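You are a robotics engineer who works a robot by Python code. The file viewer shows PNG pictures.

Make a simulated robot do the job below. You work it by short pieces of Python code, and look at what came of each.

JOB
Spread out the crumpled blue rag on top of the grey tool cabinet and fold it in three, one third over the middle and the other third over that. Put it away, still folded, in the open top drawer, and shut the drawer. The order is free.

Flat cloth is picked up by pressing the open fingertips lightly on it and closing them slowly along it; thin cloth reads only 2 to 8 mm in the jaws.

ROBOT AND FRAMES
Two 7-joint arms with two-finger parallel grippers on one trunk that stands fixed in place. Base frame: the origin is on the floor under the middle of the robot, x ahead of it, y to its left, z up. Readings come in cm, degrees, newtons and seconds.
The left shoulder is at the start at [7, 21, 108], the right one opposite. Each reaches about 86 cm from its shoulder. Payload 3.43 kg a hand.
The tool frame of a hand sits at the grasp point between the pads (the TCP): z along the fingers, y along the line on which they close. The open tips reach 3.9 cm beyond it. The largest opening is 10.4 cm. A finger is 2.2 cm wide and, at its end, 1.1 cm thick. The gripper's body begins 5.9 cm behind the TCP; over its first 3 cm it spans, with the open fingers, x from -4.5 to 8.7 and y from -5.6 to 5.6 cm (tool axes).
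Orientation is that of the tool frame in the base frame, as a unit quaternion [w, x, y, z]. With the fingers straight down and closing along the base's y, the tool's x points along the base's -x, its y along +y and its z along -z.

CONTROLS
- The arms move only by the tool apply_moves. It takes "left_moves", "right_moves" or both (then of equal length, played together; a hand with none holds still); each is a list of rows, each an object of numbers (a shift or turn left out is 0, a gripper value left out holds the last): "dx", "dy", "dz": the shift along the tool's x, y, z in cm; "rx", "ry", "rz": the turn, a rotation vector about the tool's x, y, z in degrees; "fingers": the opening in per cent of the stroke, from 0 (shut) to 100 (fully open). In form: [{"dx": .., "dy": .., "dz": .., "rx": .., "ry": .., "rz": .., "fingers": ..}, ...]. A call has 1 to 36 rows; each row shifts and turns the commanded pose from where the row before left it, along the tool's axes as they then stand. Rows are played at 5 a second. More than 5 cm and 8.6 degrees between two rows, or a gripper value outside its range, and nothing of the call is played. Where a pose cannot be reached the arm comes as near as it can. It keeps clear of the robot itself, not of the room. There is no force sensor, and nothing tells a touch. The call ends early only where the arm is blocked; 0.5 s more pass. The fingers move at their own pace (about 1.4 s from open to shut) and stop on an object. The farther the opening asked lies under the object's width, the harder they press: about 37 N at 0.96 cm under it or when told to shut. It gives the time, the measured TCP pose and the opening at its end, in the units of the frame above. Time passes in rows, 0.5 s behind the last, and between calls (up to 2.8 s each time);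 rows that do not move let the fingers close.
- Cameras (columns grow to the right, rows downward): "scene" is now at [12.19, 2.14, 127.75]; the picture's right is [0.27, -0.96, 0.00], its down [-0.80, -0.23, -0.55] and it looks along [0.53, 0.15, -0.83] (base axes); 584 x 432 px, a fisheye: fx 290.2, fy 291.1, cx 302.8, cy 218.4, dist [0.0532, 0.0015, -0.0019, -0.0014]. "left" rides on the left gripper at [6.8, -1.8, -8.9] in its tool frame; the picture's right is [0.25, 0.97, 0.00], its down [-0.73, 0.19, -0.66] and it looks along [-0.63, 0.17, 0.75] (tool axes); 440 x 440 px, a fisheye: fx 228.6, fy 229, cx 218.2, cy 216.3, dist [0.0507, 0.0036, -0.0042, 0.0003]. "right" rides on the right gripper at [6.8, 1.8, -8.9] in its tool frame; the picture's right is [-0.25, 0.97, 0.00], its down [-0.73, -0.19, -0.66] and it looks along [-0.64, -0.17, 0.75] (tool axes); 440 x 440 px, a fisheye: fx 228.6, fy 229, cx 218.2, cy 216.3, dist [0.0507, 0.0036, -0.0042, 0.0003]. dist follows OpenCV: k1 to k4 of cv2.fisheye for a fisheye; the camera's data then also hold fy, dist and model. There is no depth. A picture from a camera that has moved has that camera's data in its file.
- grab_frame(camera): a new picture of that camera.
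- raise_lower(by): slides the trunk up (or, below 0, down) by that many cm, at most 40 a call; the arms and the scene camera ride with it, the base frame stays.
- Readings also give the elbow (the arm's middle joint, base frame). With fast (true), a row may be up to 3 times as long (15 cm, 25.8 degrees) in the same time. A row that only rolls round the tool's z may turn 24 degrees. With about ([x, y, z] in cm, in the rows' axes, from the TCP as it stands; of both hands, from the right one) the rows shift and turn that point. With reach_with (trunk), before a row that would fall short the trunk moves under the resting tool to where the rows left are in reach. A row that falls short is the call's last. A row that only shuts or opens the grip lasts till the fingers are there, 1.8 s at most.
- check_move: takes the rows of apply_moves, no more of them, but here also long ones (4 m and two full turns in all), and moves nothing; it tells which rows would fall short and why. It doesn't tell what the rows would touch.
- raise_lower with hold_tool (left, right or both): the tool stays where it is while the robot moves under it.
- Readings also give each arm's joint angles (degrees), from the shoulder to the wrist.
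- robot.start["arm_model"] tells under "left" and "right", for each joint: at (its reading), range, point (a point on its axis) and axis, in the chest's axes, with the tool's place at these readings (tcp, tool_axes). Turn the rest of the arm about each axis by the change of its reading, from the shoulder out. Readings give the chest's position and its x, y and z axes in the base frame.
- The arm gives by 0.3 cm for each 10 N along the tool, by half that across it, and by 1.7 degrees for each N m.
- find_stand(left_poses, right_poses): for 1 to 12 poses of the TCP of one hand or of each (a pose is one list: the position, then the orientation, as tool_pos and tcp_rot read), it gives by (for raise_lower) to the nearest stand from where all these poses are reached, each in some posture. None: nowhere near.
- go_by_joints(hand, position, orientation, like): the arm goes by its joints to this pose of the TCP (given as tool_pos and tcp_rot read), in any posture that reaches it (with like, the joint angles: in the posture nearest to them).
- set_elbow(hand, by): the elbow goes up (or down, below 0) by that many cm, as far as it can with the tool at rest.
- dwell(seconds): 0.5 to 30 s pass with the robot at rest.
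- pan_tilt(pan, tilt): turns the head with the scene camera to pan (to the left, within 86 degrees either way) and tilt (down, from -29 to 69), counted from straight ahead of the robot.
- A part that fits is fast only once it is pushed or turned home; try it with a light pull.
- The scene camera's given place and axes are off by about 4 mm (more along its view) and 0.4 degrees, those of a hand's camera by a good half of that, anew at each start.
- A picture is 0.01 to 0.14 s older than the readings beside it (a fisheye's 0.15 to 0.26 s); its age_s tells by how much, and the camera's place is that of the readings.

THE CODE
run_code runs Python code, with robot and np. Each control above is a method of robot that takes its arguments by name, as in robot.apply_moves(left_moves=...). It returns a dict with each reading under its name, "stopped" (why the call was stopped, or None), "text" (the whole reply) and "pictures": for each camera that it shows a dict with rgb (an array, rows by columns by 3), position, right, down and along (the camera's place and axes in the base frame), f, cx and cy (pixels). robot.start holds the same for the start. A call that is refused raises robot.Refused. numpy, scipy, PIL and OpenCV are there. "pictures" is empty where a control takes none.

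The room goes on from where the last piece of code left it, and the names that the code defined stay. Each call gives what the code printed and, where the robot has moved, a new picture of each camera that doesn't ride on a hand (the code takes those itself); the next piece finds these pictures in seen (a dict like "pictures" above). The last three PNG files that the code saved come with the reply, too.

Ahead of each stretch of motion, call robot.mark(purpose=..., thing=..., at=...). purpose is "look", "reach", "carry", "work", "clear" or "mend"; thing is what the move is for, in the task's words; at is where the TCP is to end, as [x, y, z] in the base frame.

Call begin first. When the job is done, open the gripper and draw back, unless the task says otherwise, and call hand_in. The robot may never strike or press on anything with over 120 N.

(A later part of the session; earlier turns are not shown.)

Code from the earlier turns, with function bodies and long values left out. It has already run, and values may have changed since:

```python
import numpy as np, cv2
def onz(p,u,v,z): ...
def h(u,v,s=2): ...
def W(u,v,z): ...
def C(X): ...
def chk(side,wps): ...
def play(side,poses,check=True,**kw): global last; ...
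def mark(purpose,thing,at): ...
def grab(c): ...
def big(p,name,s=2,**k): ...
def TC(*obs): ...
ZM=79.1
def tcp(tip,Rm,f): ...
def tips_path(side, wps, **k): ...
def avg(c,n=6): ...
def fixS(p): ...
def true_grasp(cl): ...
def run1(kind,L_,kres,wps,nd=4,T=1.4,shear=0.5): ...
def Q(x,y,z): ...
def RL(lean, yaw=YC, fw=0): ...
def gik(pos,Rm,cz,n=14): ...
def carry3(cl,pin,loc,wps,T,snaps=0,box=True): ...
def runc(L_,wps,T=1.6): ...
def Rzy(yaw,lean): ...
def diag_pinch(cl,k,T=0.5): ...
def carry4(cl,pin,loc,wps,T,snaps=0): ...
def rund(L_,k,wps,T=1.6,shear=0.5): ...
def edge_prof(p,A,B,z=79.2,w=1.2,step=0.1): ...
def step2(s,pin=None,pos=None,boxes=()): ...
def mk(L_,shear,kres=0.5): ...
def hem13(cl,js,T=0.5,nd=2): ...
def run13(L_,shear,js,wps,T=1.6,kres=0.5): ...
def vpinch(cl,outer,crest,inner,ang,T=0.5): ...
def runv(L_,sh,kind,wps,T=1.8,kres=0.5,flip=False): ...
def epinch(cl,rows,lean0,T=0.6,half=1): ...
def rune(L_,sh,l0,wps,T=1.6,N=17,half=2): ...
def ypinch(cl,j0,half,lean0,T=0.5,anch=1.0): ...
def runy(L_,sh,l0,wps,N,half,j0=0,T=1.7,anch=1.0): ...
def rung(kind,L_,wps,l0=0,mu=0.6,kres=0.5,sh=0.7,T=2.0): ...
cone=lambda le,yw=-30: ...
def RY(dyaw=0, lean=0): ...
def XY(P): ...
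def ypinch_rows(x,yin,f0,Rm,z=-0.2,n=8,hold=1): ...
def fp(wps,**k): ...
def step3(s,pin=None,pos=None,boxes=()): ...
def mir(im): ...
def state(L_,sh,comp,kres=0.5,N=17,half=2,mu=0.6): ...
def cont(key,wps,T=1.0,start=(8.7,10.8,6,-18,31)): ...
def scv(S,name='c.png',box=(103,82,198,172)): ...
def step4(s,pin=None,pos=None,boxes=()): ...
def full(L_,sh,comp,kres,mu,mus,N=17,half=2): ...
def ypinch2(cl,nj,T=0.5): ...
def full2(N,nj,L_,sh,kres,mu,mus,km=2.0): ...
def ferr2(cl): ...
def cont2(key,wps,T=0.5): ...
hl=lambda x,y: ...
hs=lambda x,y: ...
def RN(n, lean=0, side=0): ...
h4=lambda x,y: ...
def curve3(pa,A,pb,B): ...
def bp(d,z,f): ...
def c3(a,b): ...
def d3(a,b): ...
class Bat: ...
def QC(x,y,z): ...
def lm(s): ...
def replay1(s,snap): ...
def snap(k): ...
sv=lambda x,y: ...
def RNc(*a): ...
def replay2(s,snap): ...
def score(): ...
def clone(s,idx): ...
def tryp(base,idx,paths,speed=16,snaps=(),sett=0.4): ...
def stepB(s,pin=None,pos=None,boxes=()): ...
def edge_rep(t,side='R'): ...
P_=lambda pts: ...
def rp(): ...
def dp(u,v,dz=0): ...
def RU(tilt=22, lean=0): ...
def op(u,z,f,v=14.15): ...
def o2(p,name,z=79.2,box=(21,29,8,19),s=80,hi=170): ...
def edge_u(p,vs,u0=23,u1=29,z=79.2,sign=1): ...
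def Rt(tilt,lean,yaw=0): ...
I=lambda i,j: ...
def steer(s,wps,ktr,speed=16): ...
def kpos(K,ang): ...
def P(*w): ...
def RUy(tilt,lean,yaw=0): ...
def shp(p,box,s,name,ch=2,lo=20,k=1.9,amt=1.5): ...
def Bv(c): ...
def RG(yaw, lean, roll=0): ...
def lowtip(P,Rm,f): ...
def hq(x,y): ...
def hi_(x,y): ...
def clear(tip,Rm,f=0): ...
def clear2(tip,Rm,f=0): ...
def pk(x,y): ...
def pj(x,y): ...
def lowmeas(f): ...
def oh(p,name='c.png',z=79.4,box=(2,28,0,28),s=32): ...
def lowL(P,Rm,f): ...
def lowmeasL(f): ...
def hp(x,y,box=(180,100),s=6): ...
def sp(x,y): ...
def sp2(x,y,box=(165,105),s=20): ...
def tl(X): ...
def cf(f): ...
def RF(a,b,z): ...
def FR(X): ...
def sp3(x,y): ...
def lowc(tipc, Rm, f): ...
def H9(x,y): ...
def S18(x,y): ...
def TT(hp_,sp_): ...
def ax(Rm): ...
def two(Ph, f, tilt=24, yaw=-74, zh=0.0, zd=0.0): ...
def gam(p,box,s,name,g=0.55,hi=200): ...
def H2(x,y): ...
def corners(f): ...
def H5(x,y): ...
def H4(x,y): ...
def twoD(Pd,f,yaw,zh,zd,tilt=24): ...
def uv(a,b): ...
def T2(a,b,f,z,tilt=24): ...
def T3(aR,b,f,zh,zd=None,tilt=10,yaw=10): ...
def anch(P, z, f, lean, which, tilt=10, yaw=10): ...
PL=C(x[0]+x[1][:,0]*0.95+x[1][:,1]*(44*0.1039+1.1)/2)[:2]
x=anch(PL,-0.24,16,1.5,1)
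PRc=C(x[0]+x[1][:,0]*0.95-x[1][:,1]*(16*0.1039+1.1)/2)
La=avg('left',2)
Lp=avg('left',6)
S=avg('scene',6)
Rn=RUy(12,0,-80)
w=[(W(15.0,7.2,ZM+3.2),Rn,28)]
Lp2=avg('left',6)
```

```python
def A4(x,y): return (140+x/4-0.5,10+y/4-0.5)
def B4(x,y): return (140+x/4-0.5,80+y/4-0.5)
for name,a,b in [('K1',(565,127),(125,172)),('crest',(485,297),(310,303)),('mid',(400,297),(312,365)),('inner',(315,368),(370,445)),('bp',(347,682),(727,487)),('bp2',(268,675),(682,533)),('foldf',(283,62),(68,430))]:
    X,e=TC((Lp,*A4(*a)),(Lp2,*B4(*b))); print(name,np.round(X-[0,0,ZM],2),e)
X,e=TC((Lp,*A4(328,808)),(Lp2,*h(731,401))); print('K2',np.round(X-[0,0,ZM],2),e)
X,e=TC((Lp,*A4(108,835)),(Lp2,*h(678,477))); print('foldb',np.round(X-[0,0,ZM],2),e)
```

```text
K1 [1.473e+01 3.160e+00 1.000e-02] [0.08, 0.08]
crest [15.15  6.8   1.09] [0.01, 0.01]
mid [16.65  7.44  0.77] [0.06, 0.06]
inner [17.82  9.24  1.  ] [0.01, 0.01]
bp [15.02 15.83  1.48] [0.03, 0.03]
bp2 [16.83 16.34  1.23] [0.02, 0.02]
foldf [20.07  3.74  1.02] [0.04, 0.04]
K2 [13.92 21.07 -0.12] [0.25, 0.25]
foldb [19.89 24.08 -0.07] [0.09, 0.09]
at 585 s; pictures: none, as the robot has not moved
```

```python
mark('mend','blue rag',W(15.9,16.1,ZM+2.6))
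Rn=RUy(12,0,-77)
w=[(W(15.3,15.9,ZM+3.0),Rn,32),(W(15.95,16.2,ZM+0.15),Rn,32)]
print(chk('left',[(tcp(*x),x[1]) for x in w]),[clear2(*x) for x in w])
r=play('left',tips_path('left',w,nmin=10)); print(corners(32))
La=avg('left',2); gam(La,(140,80,360,240),4,'a.png',g=0.9)
```

```text
every row is in reach [[4.0, 8.9, 4.9, 9.7], [3.9, 8.8, 3.5, 6.8]]
t=587.3 left pos [59.27 53.91 82.07] cab [15.33 15.88 82.07] err [-0.18 -0.09  0.13] aerr 0.8 gap 3.24 q [-61.1, 136.2, 19.5, 54.7, -40.2, 46.9, 80.6] chest z 103.14 stopped None
[[15.48, 13.71, 0.06], [14.52, 17.95, 0.1]]
at 587 s; pictures: scene, a.png
```

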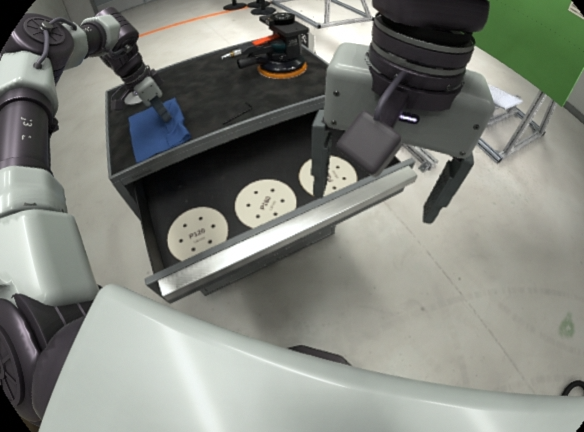

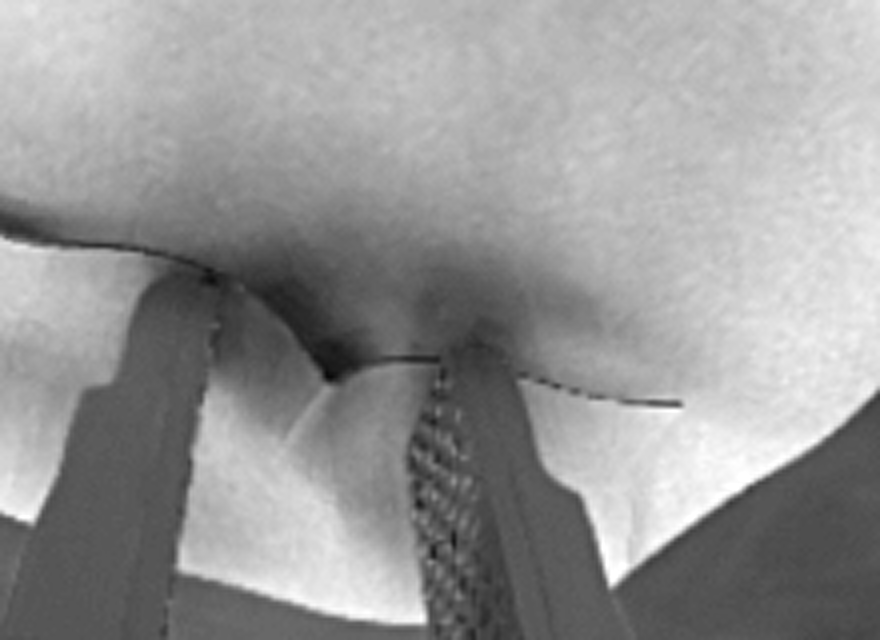

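```python
w=[(W(16.05,16.2,ZM+0.17),Rn,16),(W(16.05,16.2,ZM+0.25),Rn,0)]
ps=tips_path('left',w,nmin=8); ps=ps+[ps[-1]]*2
r=play('left',ps); print(corners(0))
La=avg('left',2); gam(La,(140,80,360,240),4,'a.png',g=0.9); S=avg('scene',2); scv(S,'b.png')
```

```text
t=604.3 left pos [59.55 53.78 81.56] cab [15.62 15.99 81.56] err [-0.07 -0.08  0.05] aerr 0.8 gap 0.24 q [-62.1, 136.2, 20.1, 54.0, -39.8, 47.1, 81.2] chest z 103.13 stopped None
[[15.34, 15.24, 0.1], [15.03, 16.55, 0.1]]
at 604 s; pictures: scene, a.png, b.png
```

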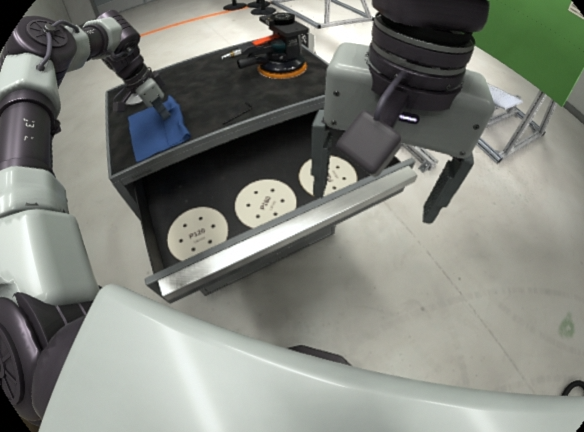

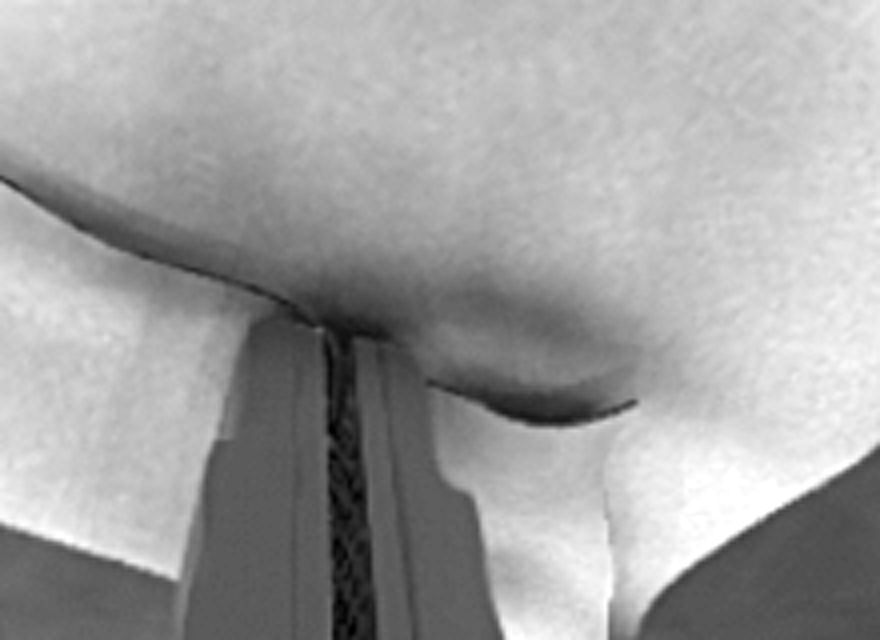

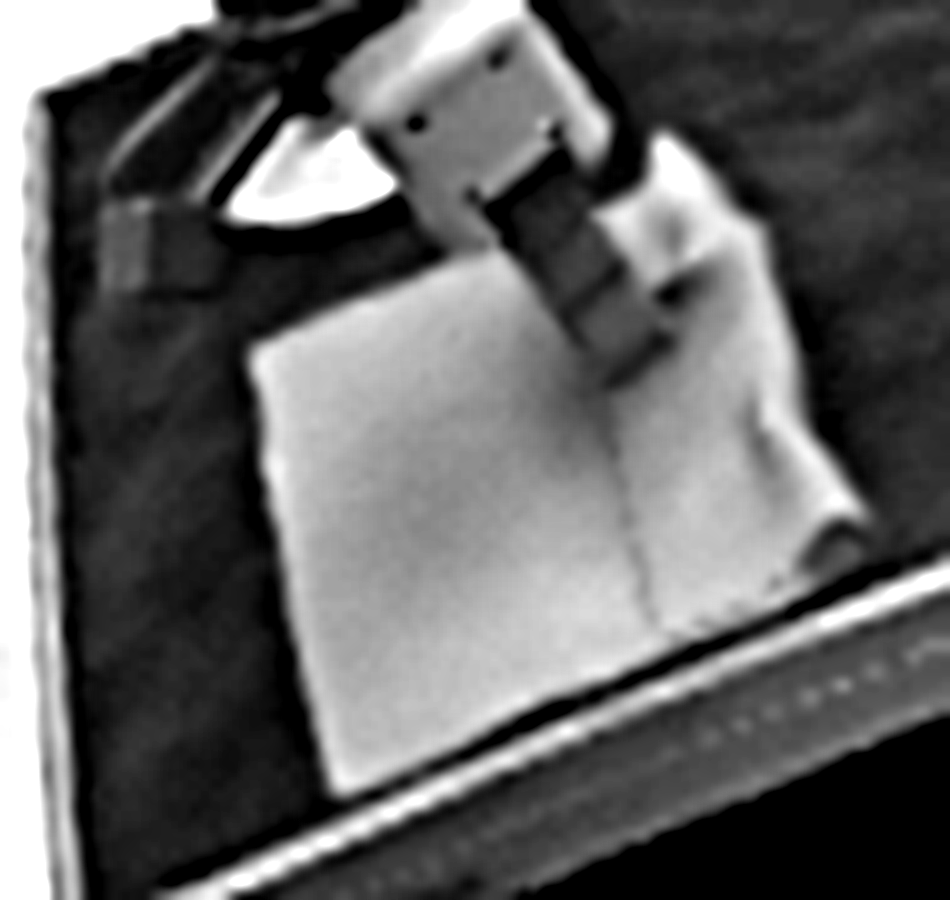

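```python
mark('work','blue rag',W(13.8,16.2,ZM+2.8))
Rn2=RUy(14,0,-84)
w=[(W(15.7,16.2,ZM+1.2),Rn,0),(W(14.4,16.2,ZM+1.4),Rn2,0),(W(13.7,16.2,ZM+0.7),Rn2,0)]
print(chk('left',[(tcp(*x),x[1]) for x in w]),[clear2(*x) for x in w])
r=play('left',tips_path('left',w,nmin=8)); print(corners(0))
La=avg('left',2); big(La,'a.png',2); S=avg('scene',3); scv(S,'b.png'); oh(fixS(S),'c.png',z=79.2,box=(0,28,-1,27),s=32)
```

```text
every row is in reach [[3.8, 8.7, 3.6, 7.4], [3.8, 7.9, 3.4, 7.2], [3.7, 7.9, 3.3, 6.5]]
t=606.2 left pos [57.87 55.48 81.9 ] cab [13.23 15.97 81.9 ] err [-0.08 -0.16 -0.04] aerr 0.8 gap 0.24 q [-59.7, 133.4, 17.0, 55.2, -37.1, 49.5, 73.4] chest z 103.13 stopped None
[[12.93, 15.29, 0.42], [12.79, 16.62, 0.43]]
[ 19.57 -53.85 122.88]
at 606 s; pictures: scene, a.png, b.png, c.png
```

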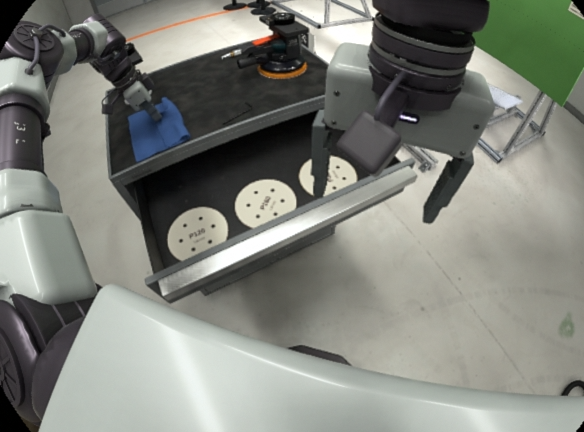

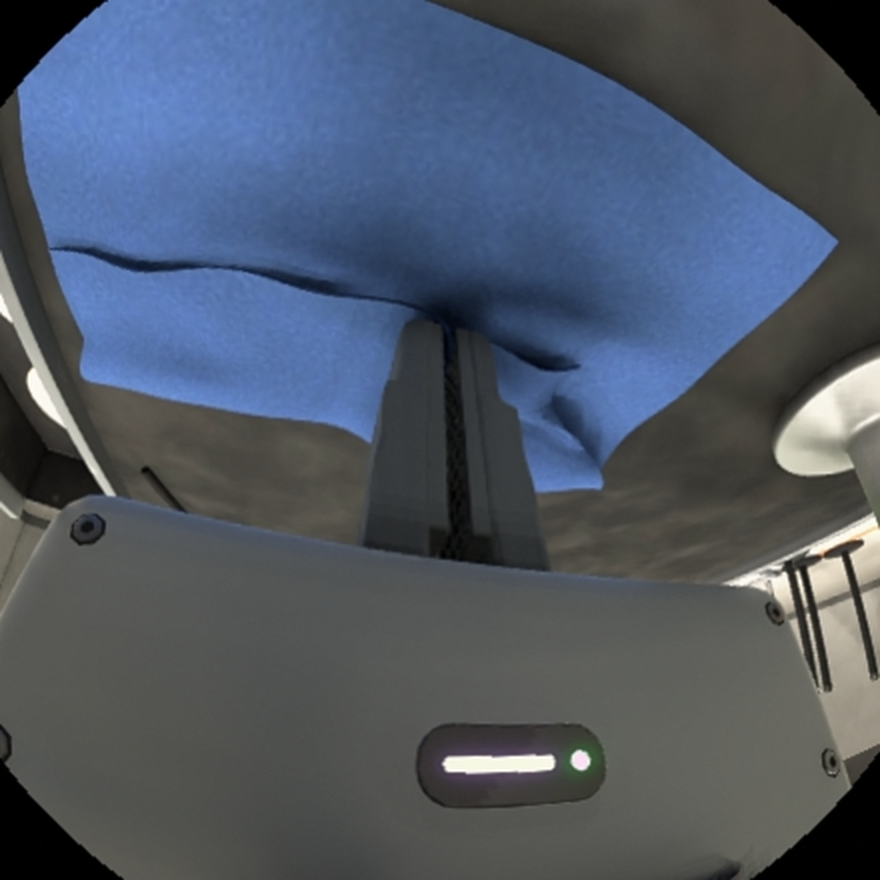

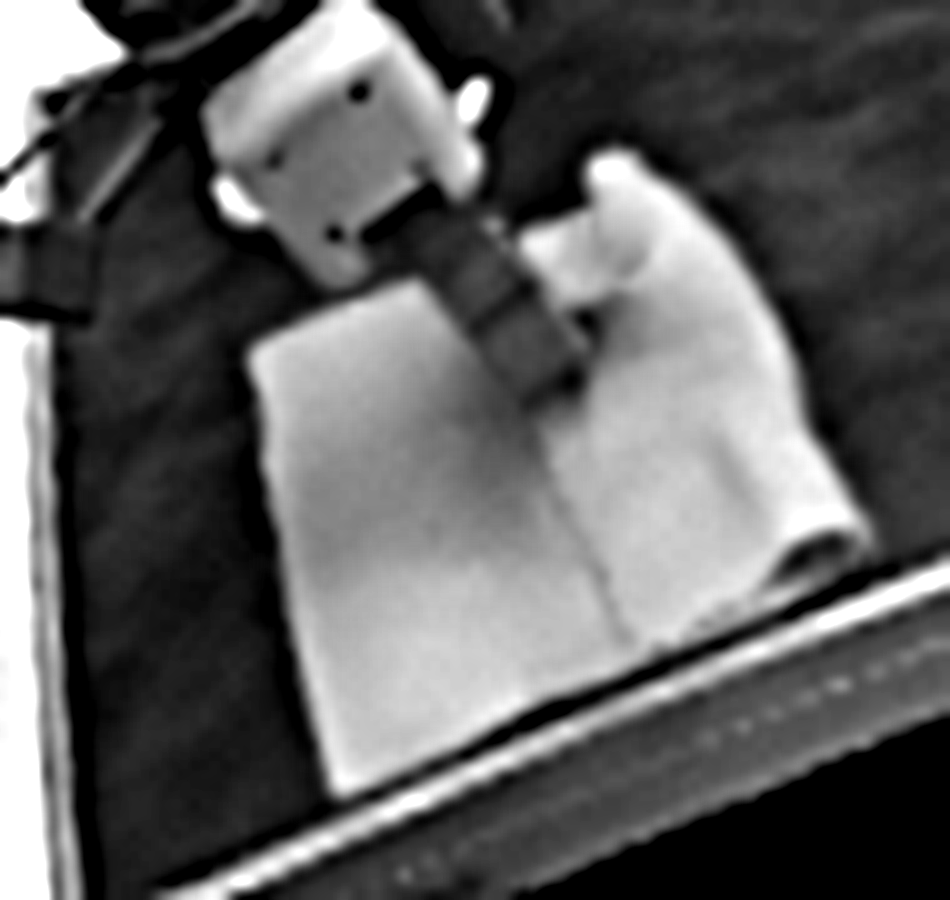

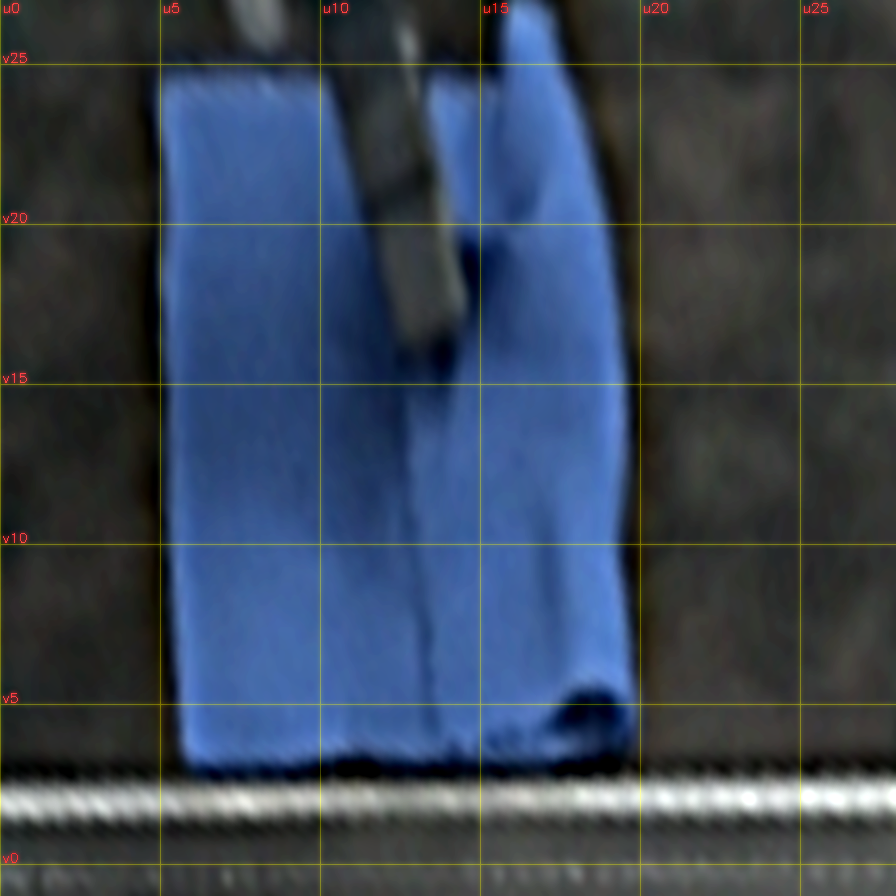

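```python
La=avg('left',5); gam(La,(230,150,330,250),9,'a.png',g=0.9)
for name,(x,y) in dict(K2=(580,366),e=(545,364),e2=(510,349),n=(556,398),fb=(602,488),K3=(838,241),bb=(615,450)).items():
    print(name,[np.round(C(onz(La,*h(x,y),ZM+z))[:2],2).tolist() for z in (0.1,0.5,1,2)])
```

```text
K2 [[12.77, 20.27], [12.44, 19.98], [12.02, 19.62], [11.19, 18.89]]
e [[13.17, 19.24], [12.82, 18.99], [12.38, 18.68], [11.51, 18.06]]
e2 [[13.06, 17.97], [12.71, 17.78], [12.28, 17.53], [11.42, 17.04]]
n [[14.43, 20.42], [14.02, 20.12], [13.52, 19.75], [12.52, 19.0]]
fb [[18.94, 25.82], [18.35, 25.29], [17.62, 24.64], [16.15, 23.34]]
K3 [[5.28, 24.03], [5.25, 23.59], [5.23, 23.03], [5.17, 21.91]]
bb [[16.14, 24.31], [15.67, 23.86], [15.08, 23.28], [13.9, 22.13]]
at 606 s; pictures: a.png
```

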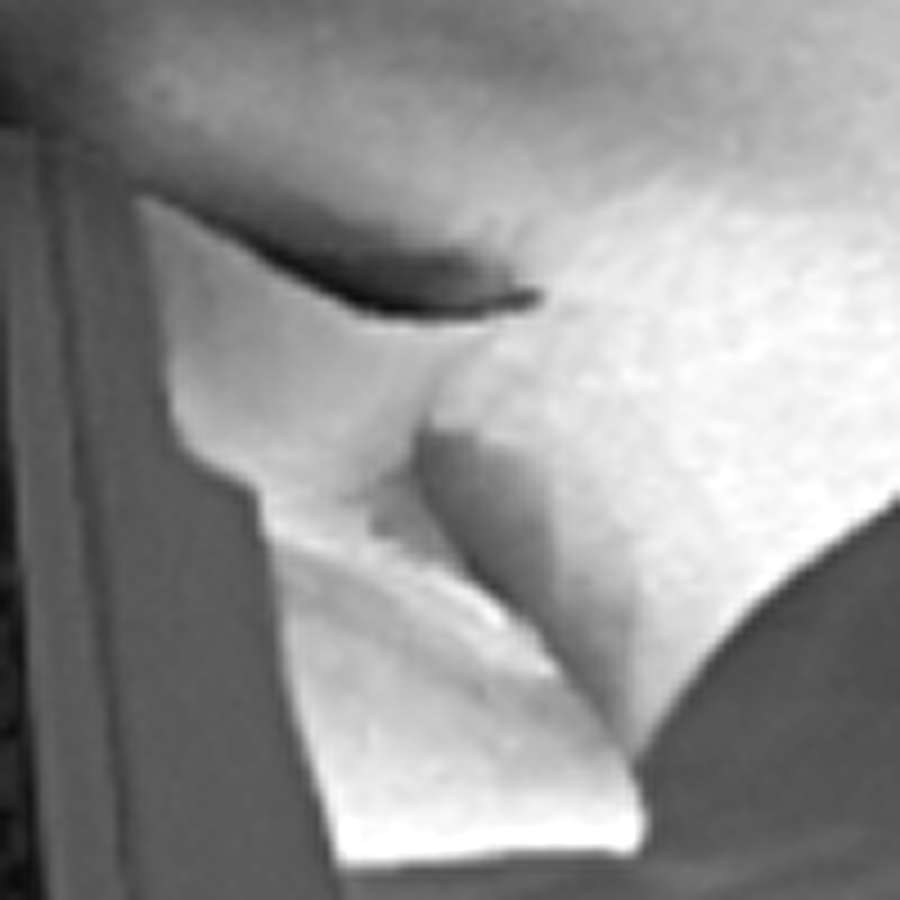

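```python
mark('work','blue rag',W(13.7,19.2,ZM+3))
yw=-88
PF=np.array([13.0,15.3])
w=[anch(PF,0.1,6,4,-1,tilt=14,yaw=-85),anch(PF,-0.1,18,12,-1,tilt=14,yaw=yw),anch(PF,-0.1,30,13,-1,tilt=14,yaw=yw)]
print(chk('left',[(tcp(*x),x[1]) for x in w+[anch(PF,-0.3,66,0,-1,tilt=14,yaw=yw)]]),[clear2(*x) for x in w+[anch(PF,-0.3,66,0,-1,tilt=14,yaw=yw)]])
r=play('left',tips_path('left',w,nmin=7)); print(corners(30))
La=avg('left',2); gam(La,(140,80,360,260),4,'a.png',g=0.9)
```

```text
every row is in reach [[4.4, 8.6, 4.3, 5.9], [5.1, 9.2, 5.6, 5.4], [4.6, 8.7, 5.4, 5.7], [0.3, 4.4, 0.0, 6.8]]
t=608.1 left pos [58.26 55.89 82.48] cab [13.2  16.54 82.48] err [-0.14 -0.12  0.22] aerr 0.6 gap 3.06 q [-51.7, 129.2, 16.8, 69.3, -35.5, 29.3, 70.7] chest z 103.13 stopped None
[[13.02, 15.16, 0.11], [12.84, 19.21, 1.07]]
at 608 s; pictures: scene, a.png
```

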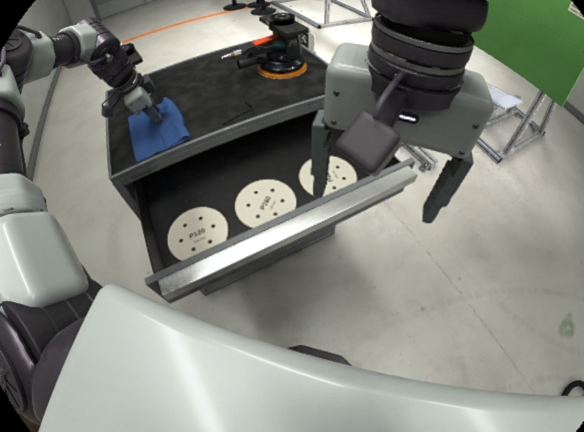

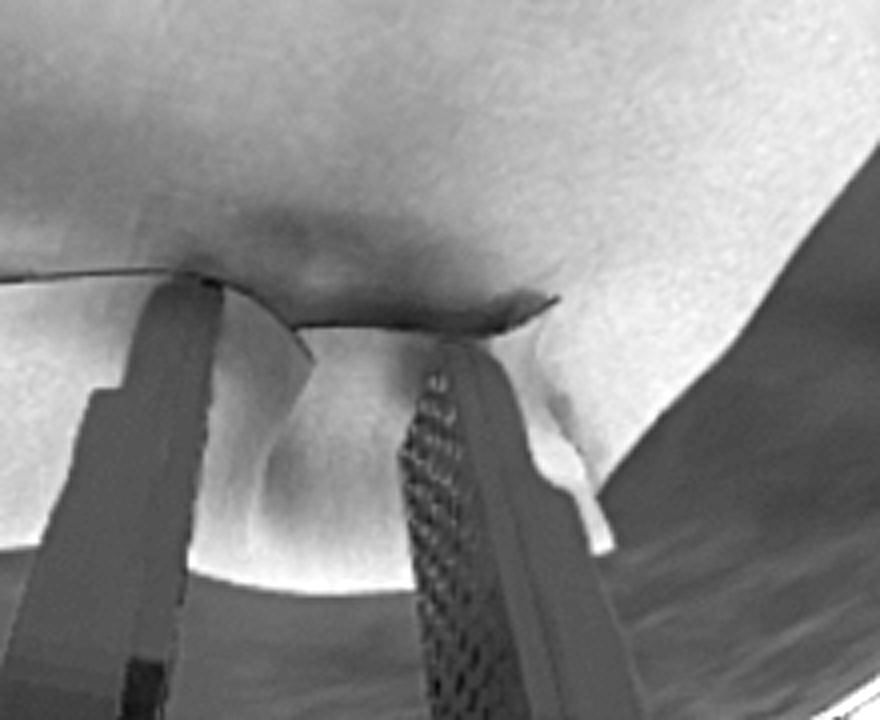

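```python
for t_ in (5,14,24,30,36):
    for y_ in (-92,-88):
        x=anch(PF,-0.3,64,0,-1,tilt=t_,yaw=y_); print(t_,y_,clear2(*x),chk('left',[(tcp(*x),x[1])])[:40])
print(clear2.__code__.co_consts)
```

```text
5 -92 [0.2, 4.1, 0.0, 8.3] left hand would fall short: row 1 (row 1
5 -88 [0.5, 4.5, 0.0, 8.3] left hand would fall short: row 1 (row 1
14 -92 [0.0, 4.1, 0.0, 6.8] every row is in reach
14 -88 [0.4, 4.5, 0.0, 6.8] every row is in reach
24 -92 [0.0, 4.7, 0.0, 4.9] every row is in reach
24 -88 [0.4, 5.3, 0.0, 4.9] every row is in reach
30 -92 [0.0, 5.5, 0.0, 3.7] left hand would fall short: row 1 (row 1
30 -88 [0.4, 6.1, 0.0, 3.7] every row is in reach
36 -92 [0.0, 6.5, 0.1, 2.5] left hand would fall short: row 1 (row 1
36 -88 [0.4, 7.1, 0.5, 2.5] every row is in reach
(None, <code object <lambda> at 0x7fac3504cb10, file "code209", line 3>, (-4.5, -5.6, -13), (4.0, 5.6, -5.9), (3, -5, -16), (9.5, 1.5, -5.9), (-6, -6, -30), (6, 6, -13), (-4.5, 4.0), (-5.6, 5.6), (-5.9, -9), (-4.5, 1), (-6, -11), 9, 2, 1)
at 608 s; pictures: scene
```

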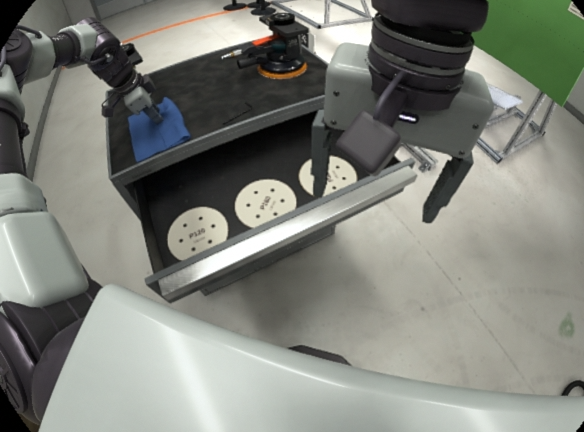

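```python
PB=np.array([13.3,19.7]); yw=-86
w=[anch(PB+[-0.2,-0.2],1.2,36,2,1,tilt=15,yaw=-87),anch(PB,1.1,62,0,1,tilt=16,yaw=yw),anch(PB,-0.28,62,0,1,tilt=16,yaw=yw)]
x=w[-1]; PF2=C(x[0]+x[1][:,0]*0.95-x[1][:,1]*(62*0.1039+1.1)/2)[:2]; print(PF2)
w2=[anch(PF2,-0.32,95,0,-1,tilt=16,yaw=yw)]
print(chk('left',[(tcp(*x),x[1]) for x in w+w2]),[clear2(*x) for x in w+w2])
r=play('left',tips_path('left',w,nmin=9)); print(corners(62))
La=grab('left'); gam(La,(130,80,370,260),4,'a.png',g=0.9)
```

```text
[13.82608937 12.17657145]
every row is in reach [[2.9, 7.0, 2.8, 7.4], [3.8, 7.9, 3.5, 7.8], [3.8, 8.0, 3.4, 6.4], [2.1, 6.3, 1.7, 6.9]]
t=610.1 left pos [57.96 55.14 82.6 ] cab [13.53 15.8  82.6 ] err [-0.13 -0.06  0.39] aerr 0.7 gap 6.41 q [-58.9, 132.6, 17.6, 55.3, -36.4, 50.6, 71.5] chest z 103.14 stopped None
[[13.81, 12.07, 0.09], [13.3, 19.56, 0.12]]
at 610 s; pictures: scene, a.png
```

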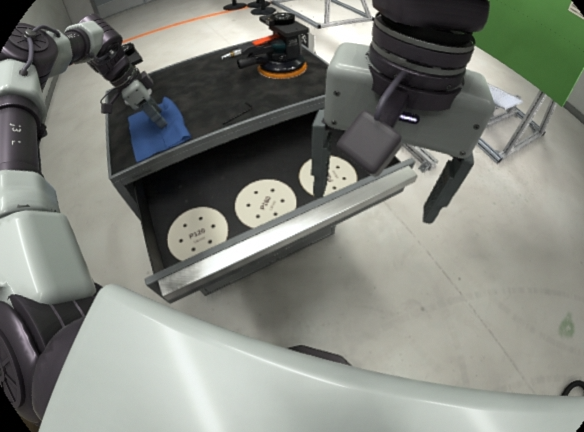

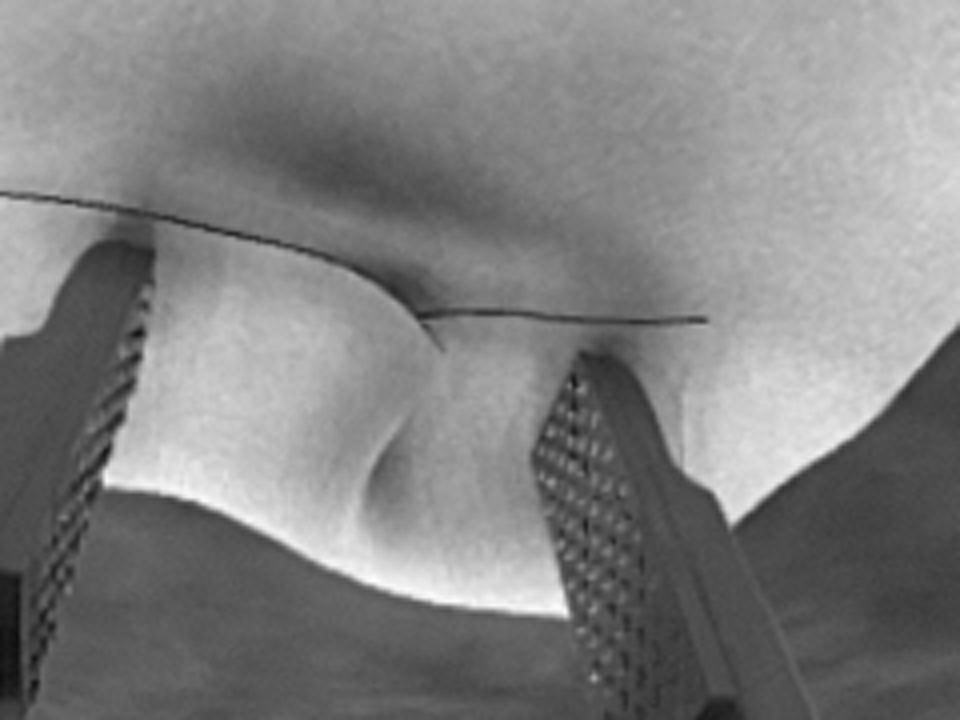

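```python
w2=[anch(PF2,-0.36,70,0,-1,tilt=16,yaw=yw),anch(PF2,-0.38,88,0,-1,tilt=16,yaw=yw)]
r=play('left',tips_path('left',w2,nmin=8)); print(corners(88))
La=grab('left'); big(La,'a.png',2); S=grab('scene'); scv(S,'b.png')
```

```text
t=612.0 left pos [58.71 56.1  83.1 ] cab [13.37 17.01 83.1 ] err [-0.19 -0.19  0.56] aerr 0.5 gap 9.0 q [-62.3, 134.7, 16.5, 48.4, -34.8, 55.9, 71.4] chest z 103.19 stopped None
[[13.85, 11.99, 0.17], [13.15, 22.06, 0.2]]
at 612 s; pictures: scene, a.png, b.png
```

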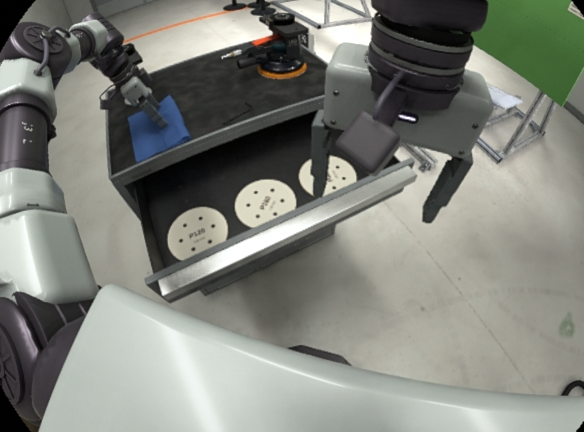

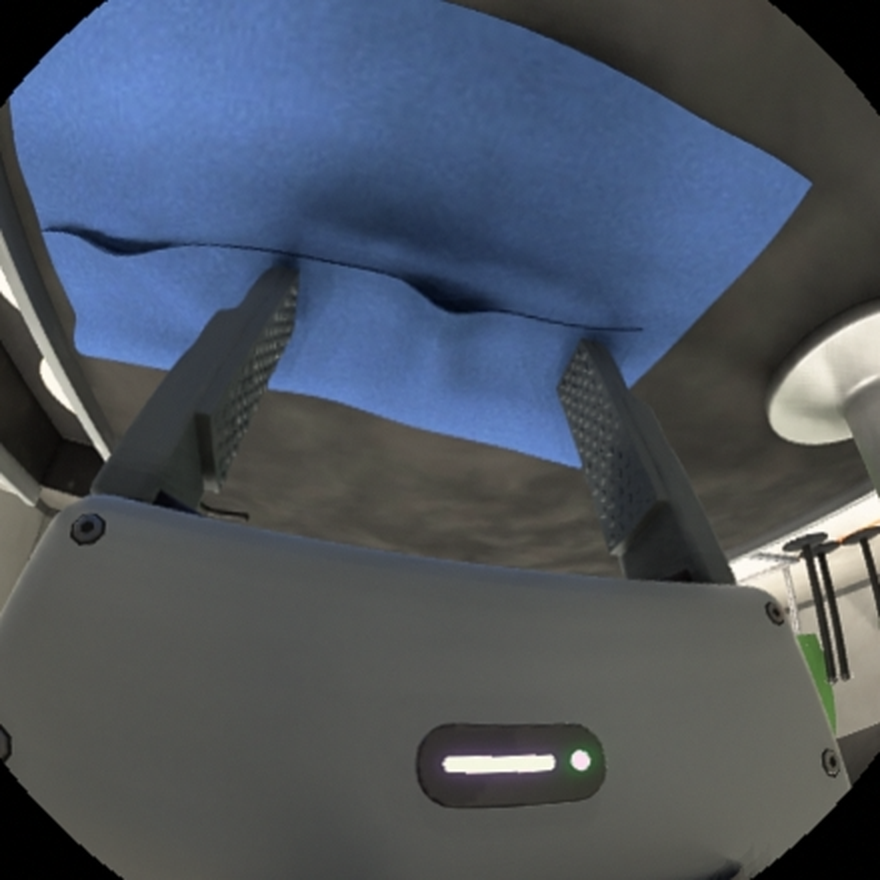

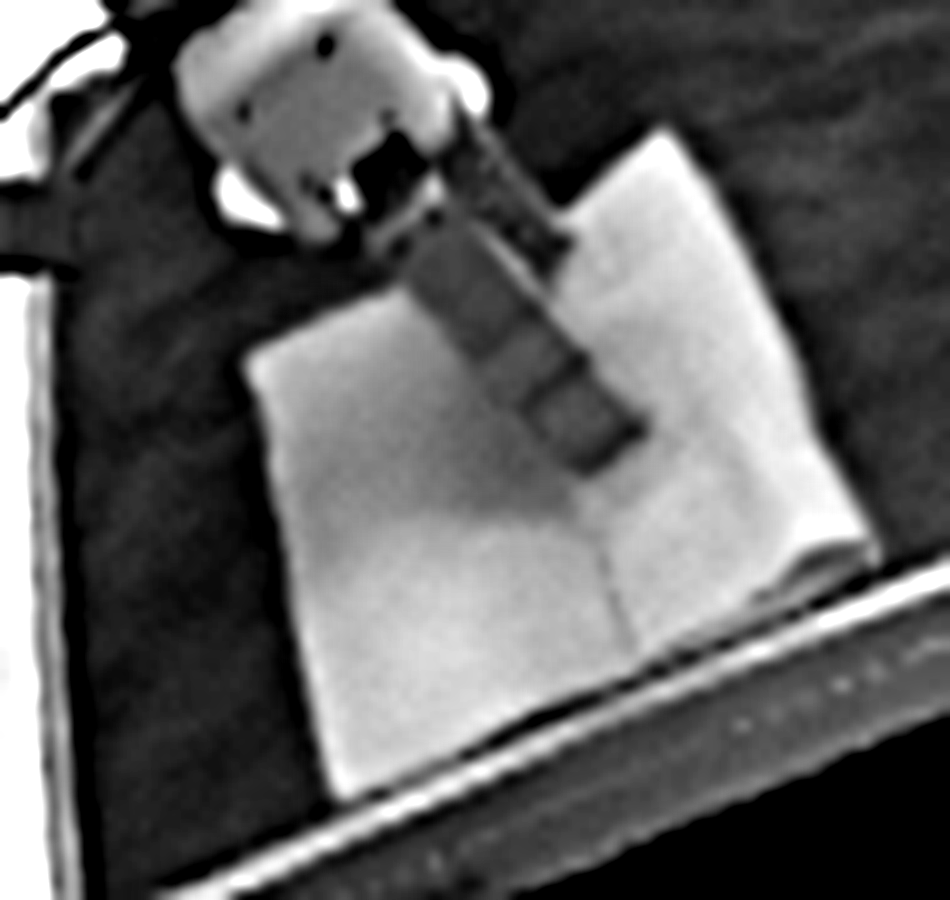

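```python
w=[anch(PF2,-0.38,92,0,-1,tilt=16,yaw=yw)]
r=play('left',tips_path('left',w,nmin=2))
mark('reach','blue rag',W(7,10.8,ZM+3))
w=[anch(PF2+[-0.2,-0.1],1.3,90,0,-1,tilt=16,yaw=yw),anch((10.5,8.6),4.0,75,0,-1,tilt=15,yaw=-87),anch((5.9,7.0),3.5,62,0,-1,tilt=14,yaw=-88)]
print(chk('left',[(tcp(*x),x[1]) for x in w]),[clear2(*x) for x in w])
r=play('left',tips_path('left',w,nmin=10)); print(corners(62))
La=avg('left',5); big(La,'a.png',2); S=avg('scene',5); scv(S,'b.png'); oh(La,'c.png',z=79.2,box=(0,28,-1,27),s=32)
```

```text
t=612.9 left pos [58.85 56.39 83.23] cab [13.26 17.31 83.23] err [-0.17 -0.07  0.63] aerr 0.7 gap 9.5 q [-62.6, 134.8, 16.5, 47.4, -34.5, 56.5, 71.3] chest z 103.03 stopped None
every row is in reach [[2.5, 6.6, 2.5, 8.4], [6.5, 11.0, 7.6, 11.1], [8.5, 14.5, 9.5, 10.5]]
t=615.4 left pos [48.86 56.93 85.96] cab [ 5.9  10.53 85.96] err [-0.17 -0.16 -0.03] aerr 0.6 gap 6.44 q [-36.2, 124.9, 6.0, 74.1, -46.3, 43.3, 63.3] chest z 103.26 stopped None
[[5.94, 6.78, 3.45], [5.65, 14.32, 3.49]]
[-2.8  8.4 92.9]
at 615 s; pictures: scene, a.png, b.png, c.png
```

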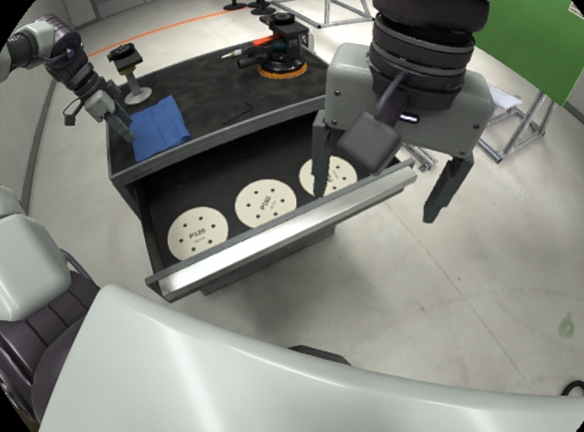

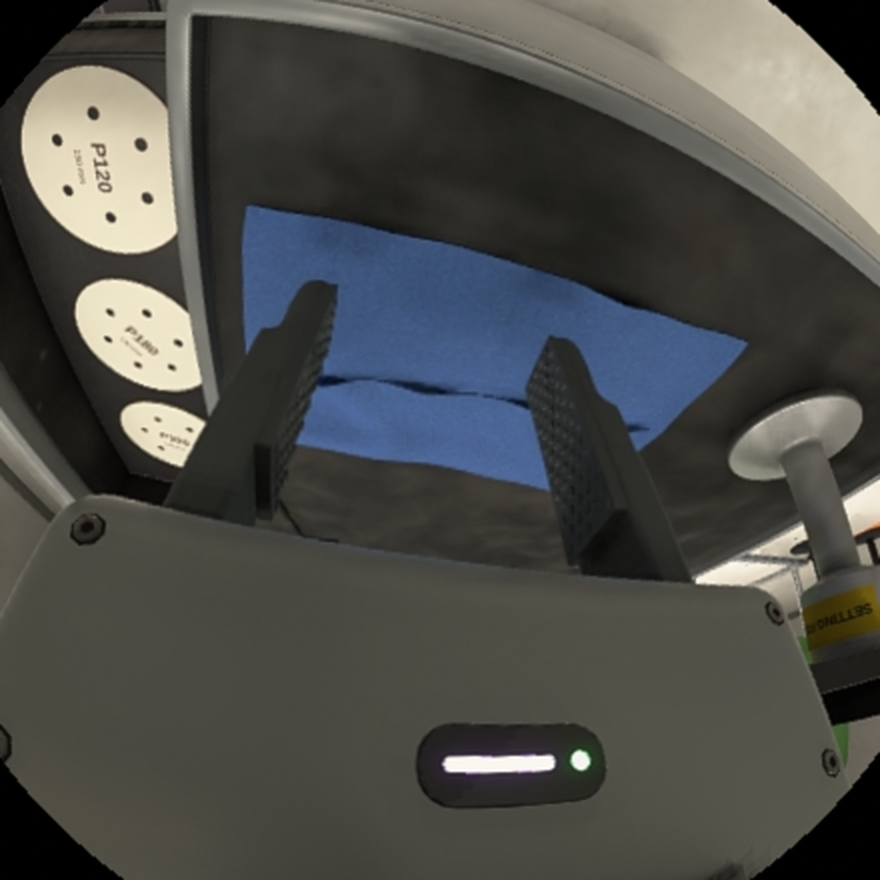

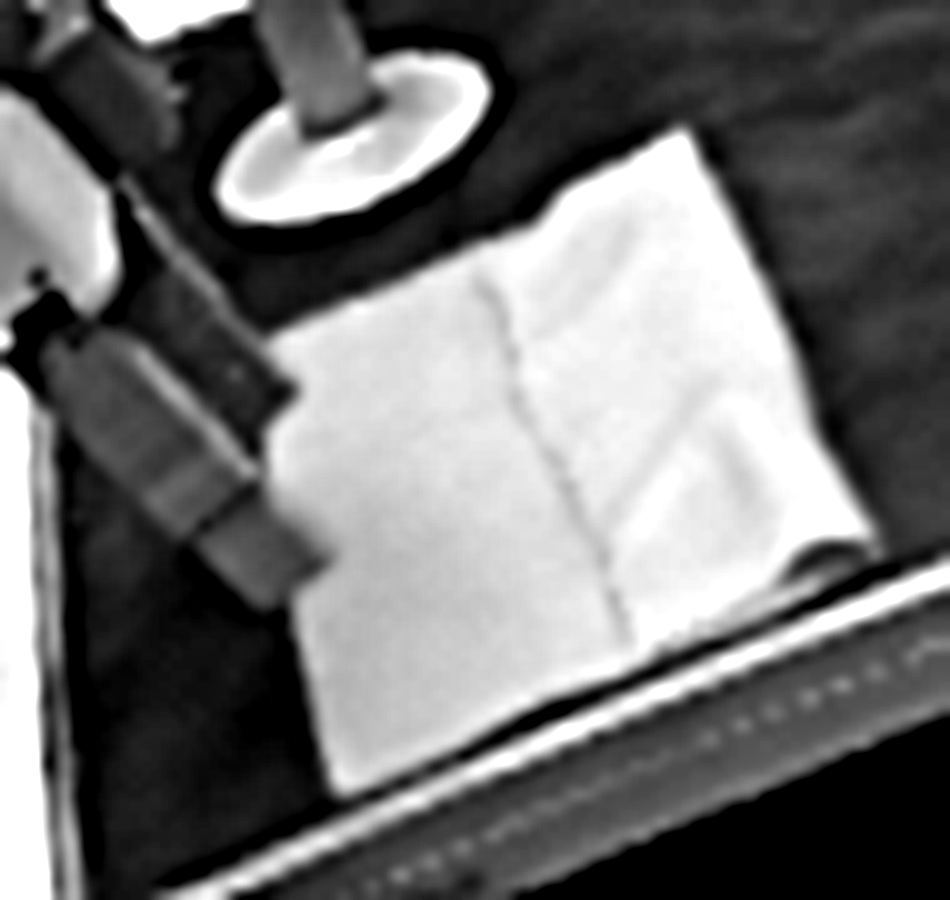

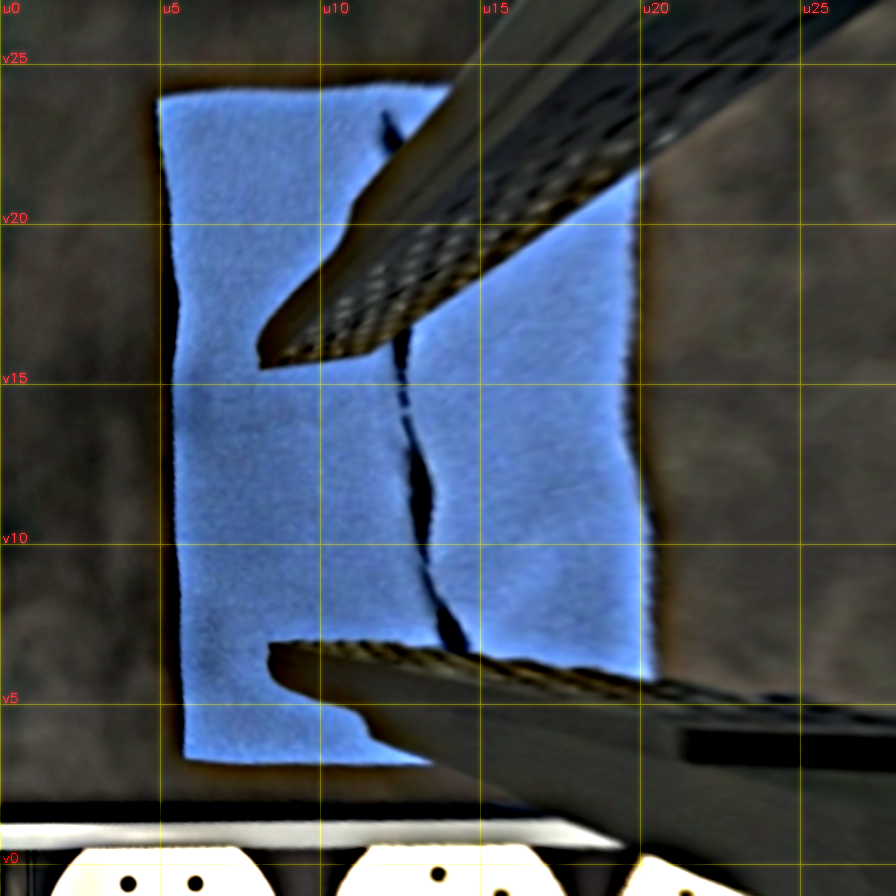

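```python
Rt=RUy(14,0,-88)
def ctr(P,z,f,Rm): return (W(P[0],P[1],ZM+z)-Rm[:,0]*0.95,Rm,f)
Pc=(6.1,11.2)
w=[ctr(Pc,1.2,62,Rt),ctr(Pc,-0.3,62,Rt)]
r=play('left',tips_path('left',w,nmin=5)); print(corners(62))
w=[ctr(Pc,-0.3,39,Rt)]
r=play('left',tips_path('left',w,nmin=6)); print(corners(39))
La=avg('left',2); big(La,'a.png',2); S=avg('scene',2); scv(S,'b.png')
```

```text
t=616.6 left pos [49.46 57.01 82.47] cab [ 6.26 11.02 82.47] err [-0.11 -0.15  0.28] aerr 0.8 gap 6.4 q [-42.0, 123.4, 8.2, 73.0, -42.5, 41.1, 64.3] chest z 103.12 stopped None
[[6.31, 7.29, -0.04], [6.03, 14.78, 0.0]]
t=632.8 left pos [49.6  56.86 82.08] cab [ 6.46 11.02 82.08] err [-0.04 -0.23  0.27] aerr 0.6 gap 3.87 q [-42.9, 123.6, 8.6, 73.1, -42.1, 40.7, 64.4] chest z 103.1 stopped None
[[6.34, 8.54, -0.05], [6.18, 13.51, -0.02]]
at 633 s; pictures: scene, a.png, b.png
```

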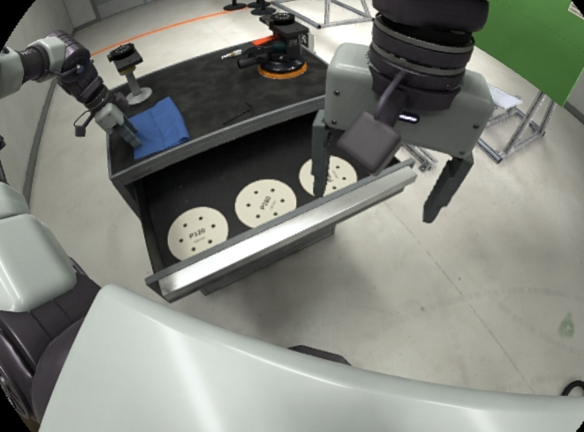

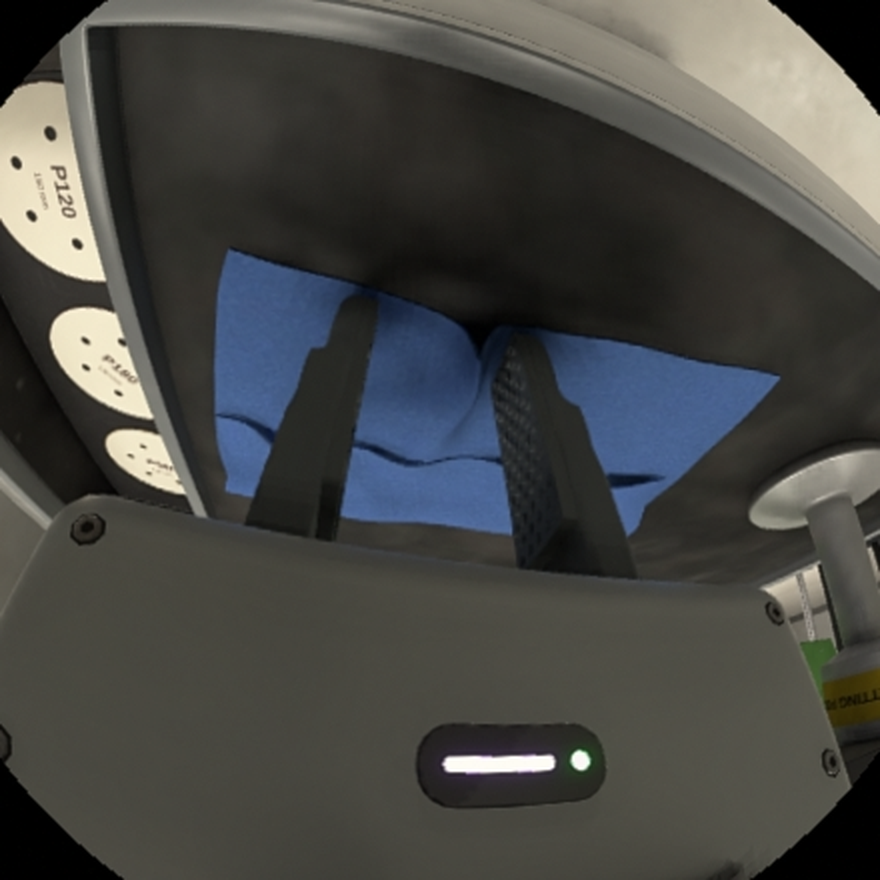

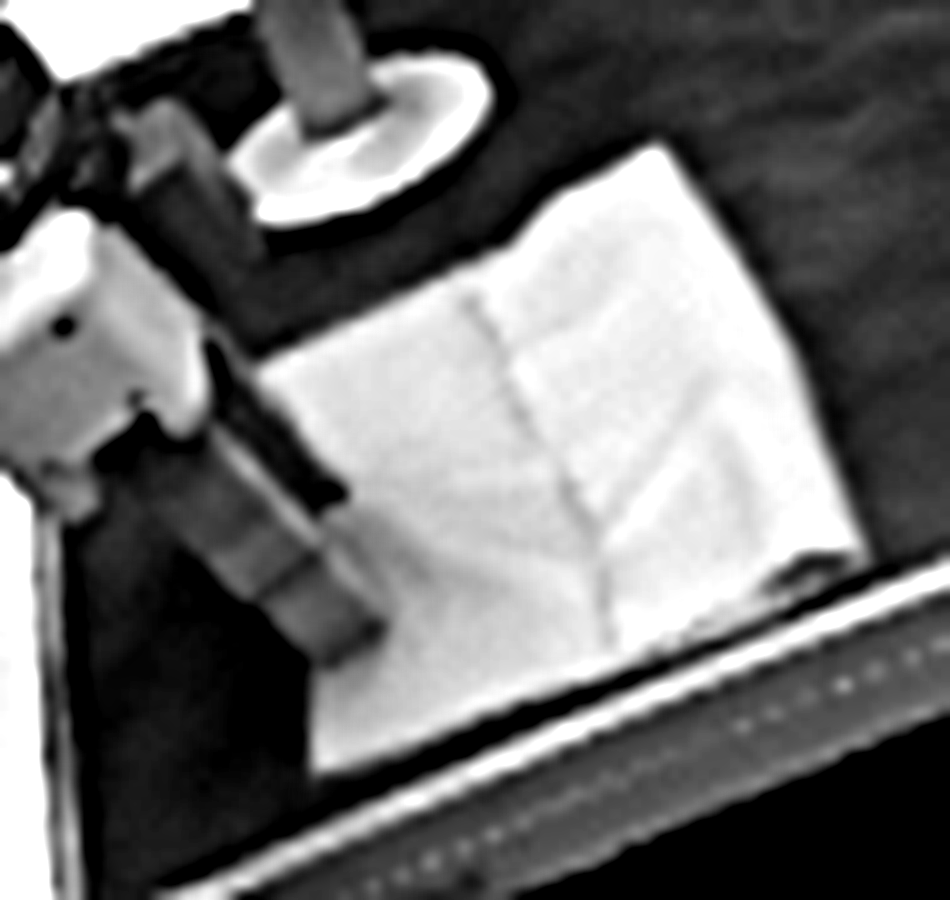

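```python
w=[ctr(Pc,1.3,42,Rt),(W(6.2,11.4,ZM+4.0),RUy(8,-8,-50),30),(W(4.8,11.8,ZM+4.0),RU(0,-25),22)]
print(chk('left',[(tcp(*x),x[1]) for x in w]),[clear2(*x) for x in w])
LaP=La
r=play('left',tips_path('left',w,nmin=12))
La=avg('left',6); big(La,'a.png',2); S=avg('scene',6); scv(S,'b.png'); oh(La,'c.png',z=79.2,box=(0,28,-1,27),s=32)
```

```text
every row is in reach [[8.1, 14.1, 8.1, 8.0], [7.3, 15.8, 7.4, 11.1], [8.9, 16.4, 9.7, 9.3]]
t=636.5 left pos [47.95 59.38 85.4 ] cab [ 3.51 11.59 85.4 ] err [-0.29 -0.   -0.04] aerr 0.3 gap 2.32 q [-43.9, 113.0, 27.4, 61.8, -62.8, 43.7, 131.9] chest z 103.12 stopped None
[ 1.38  4.88 94.17]
at 636 s; pictures: scene, a.png, b.png, c.png
```

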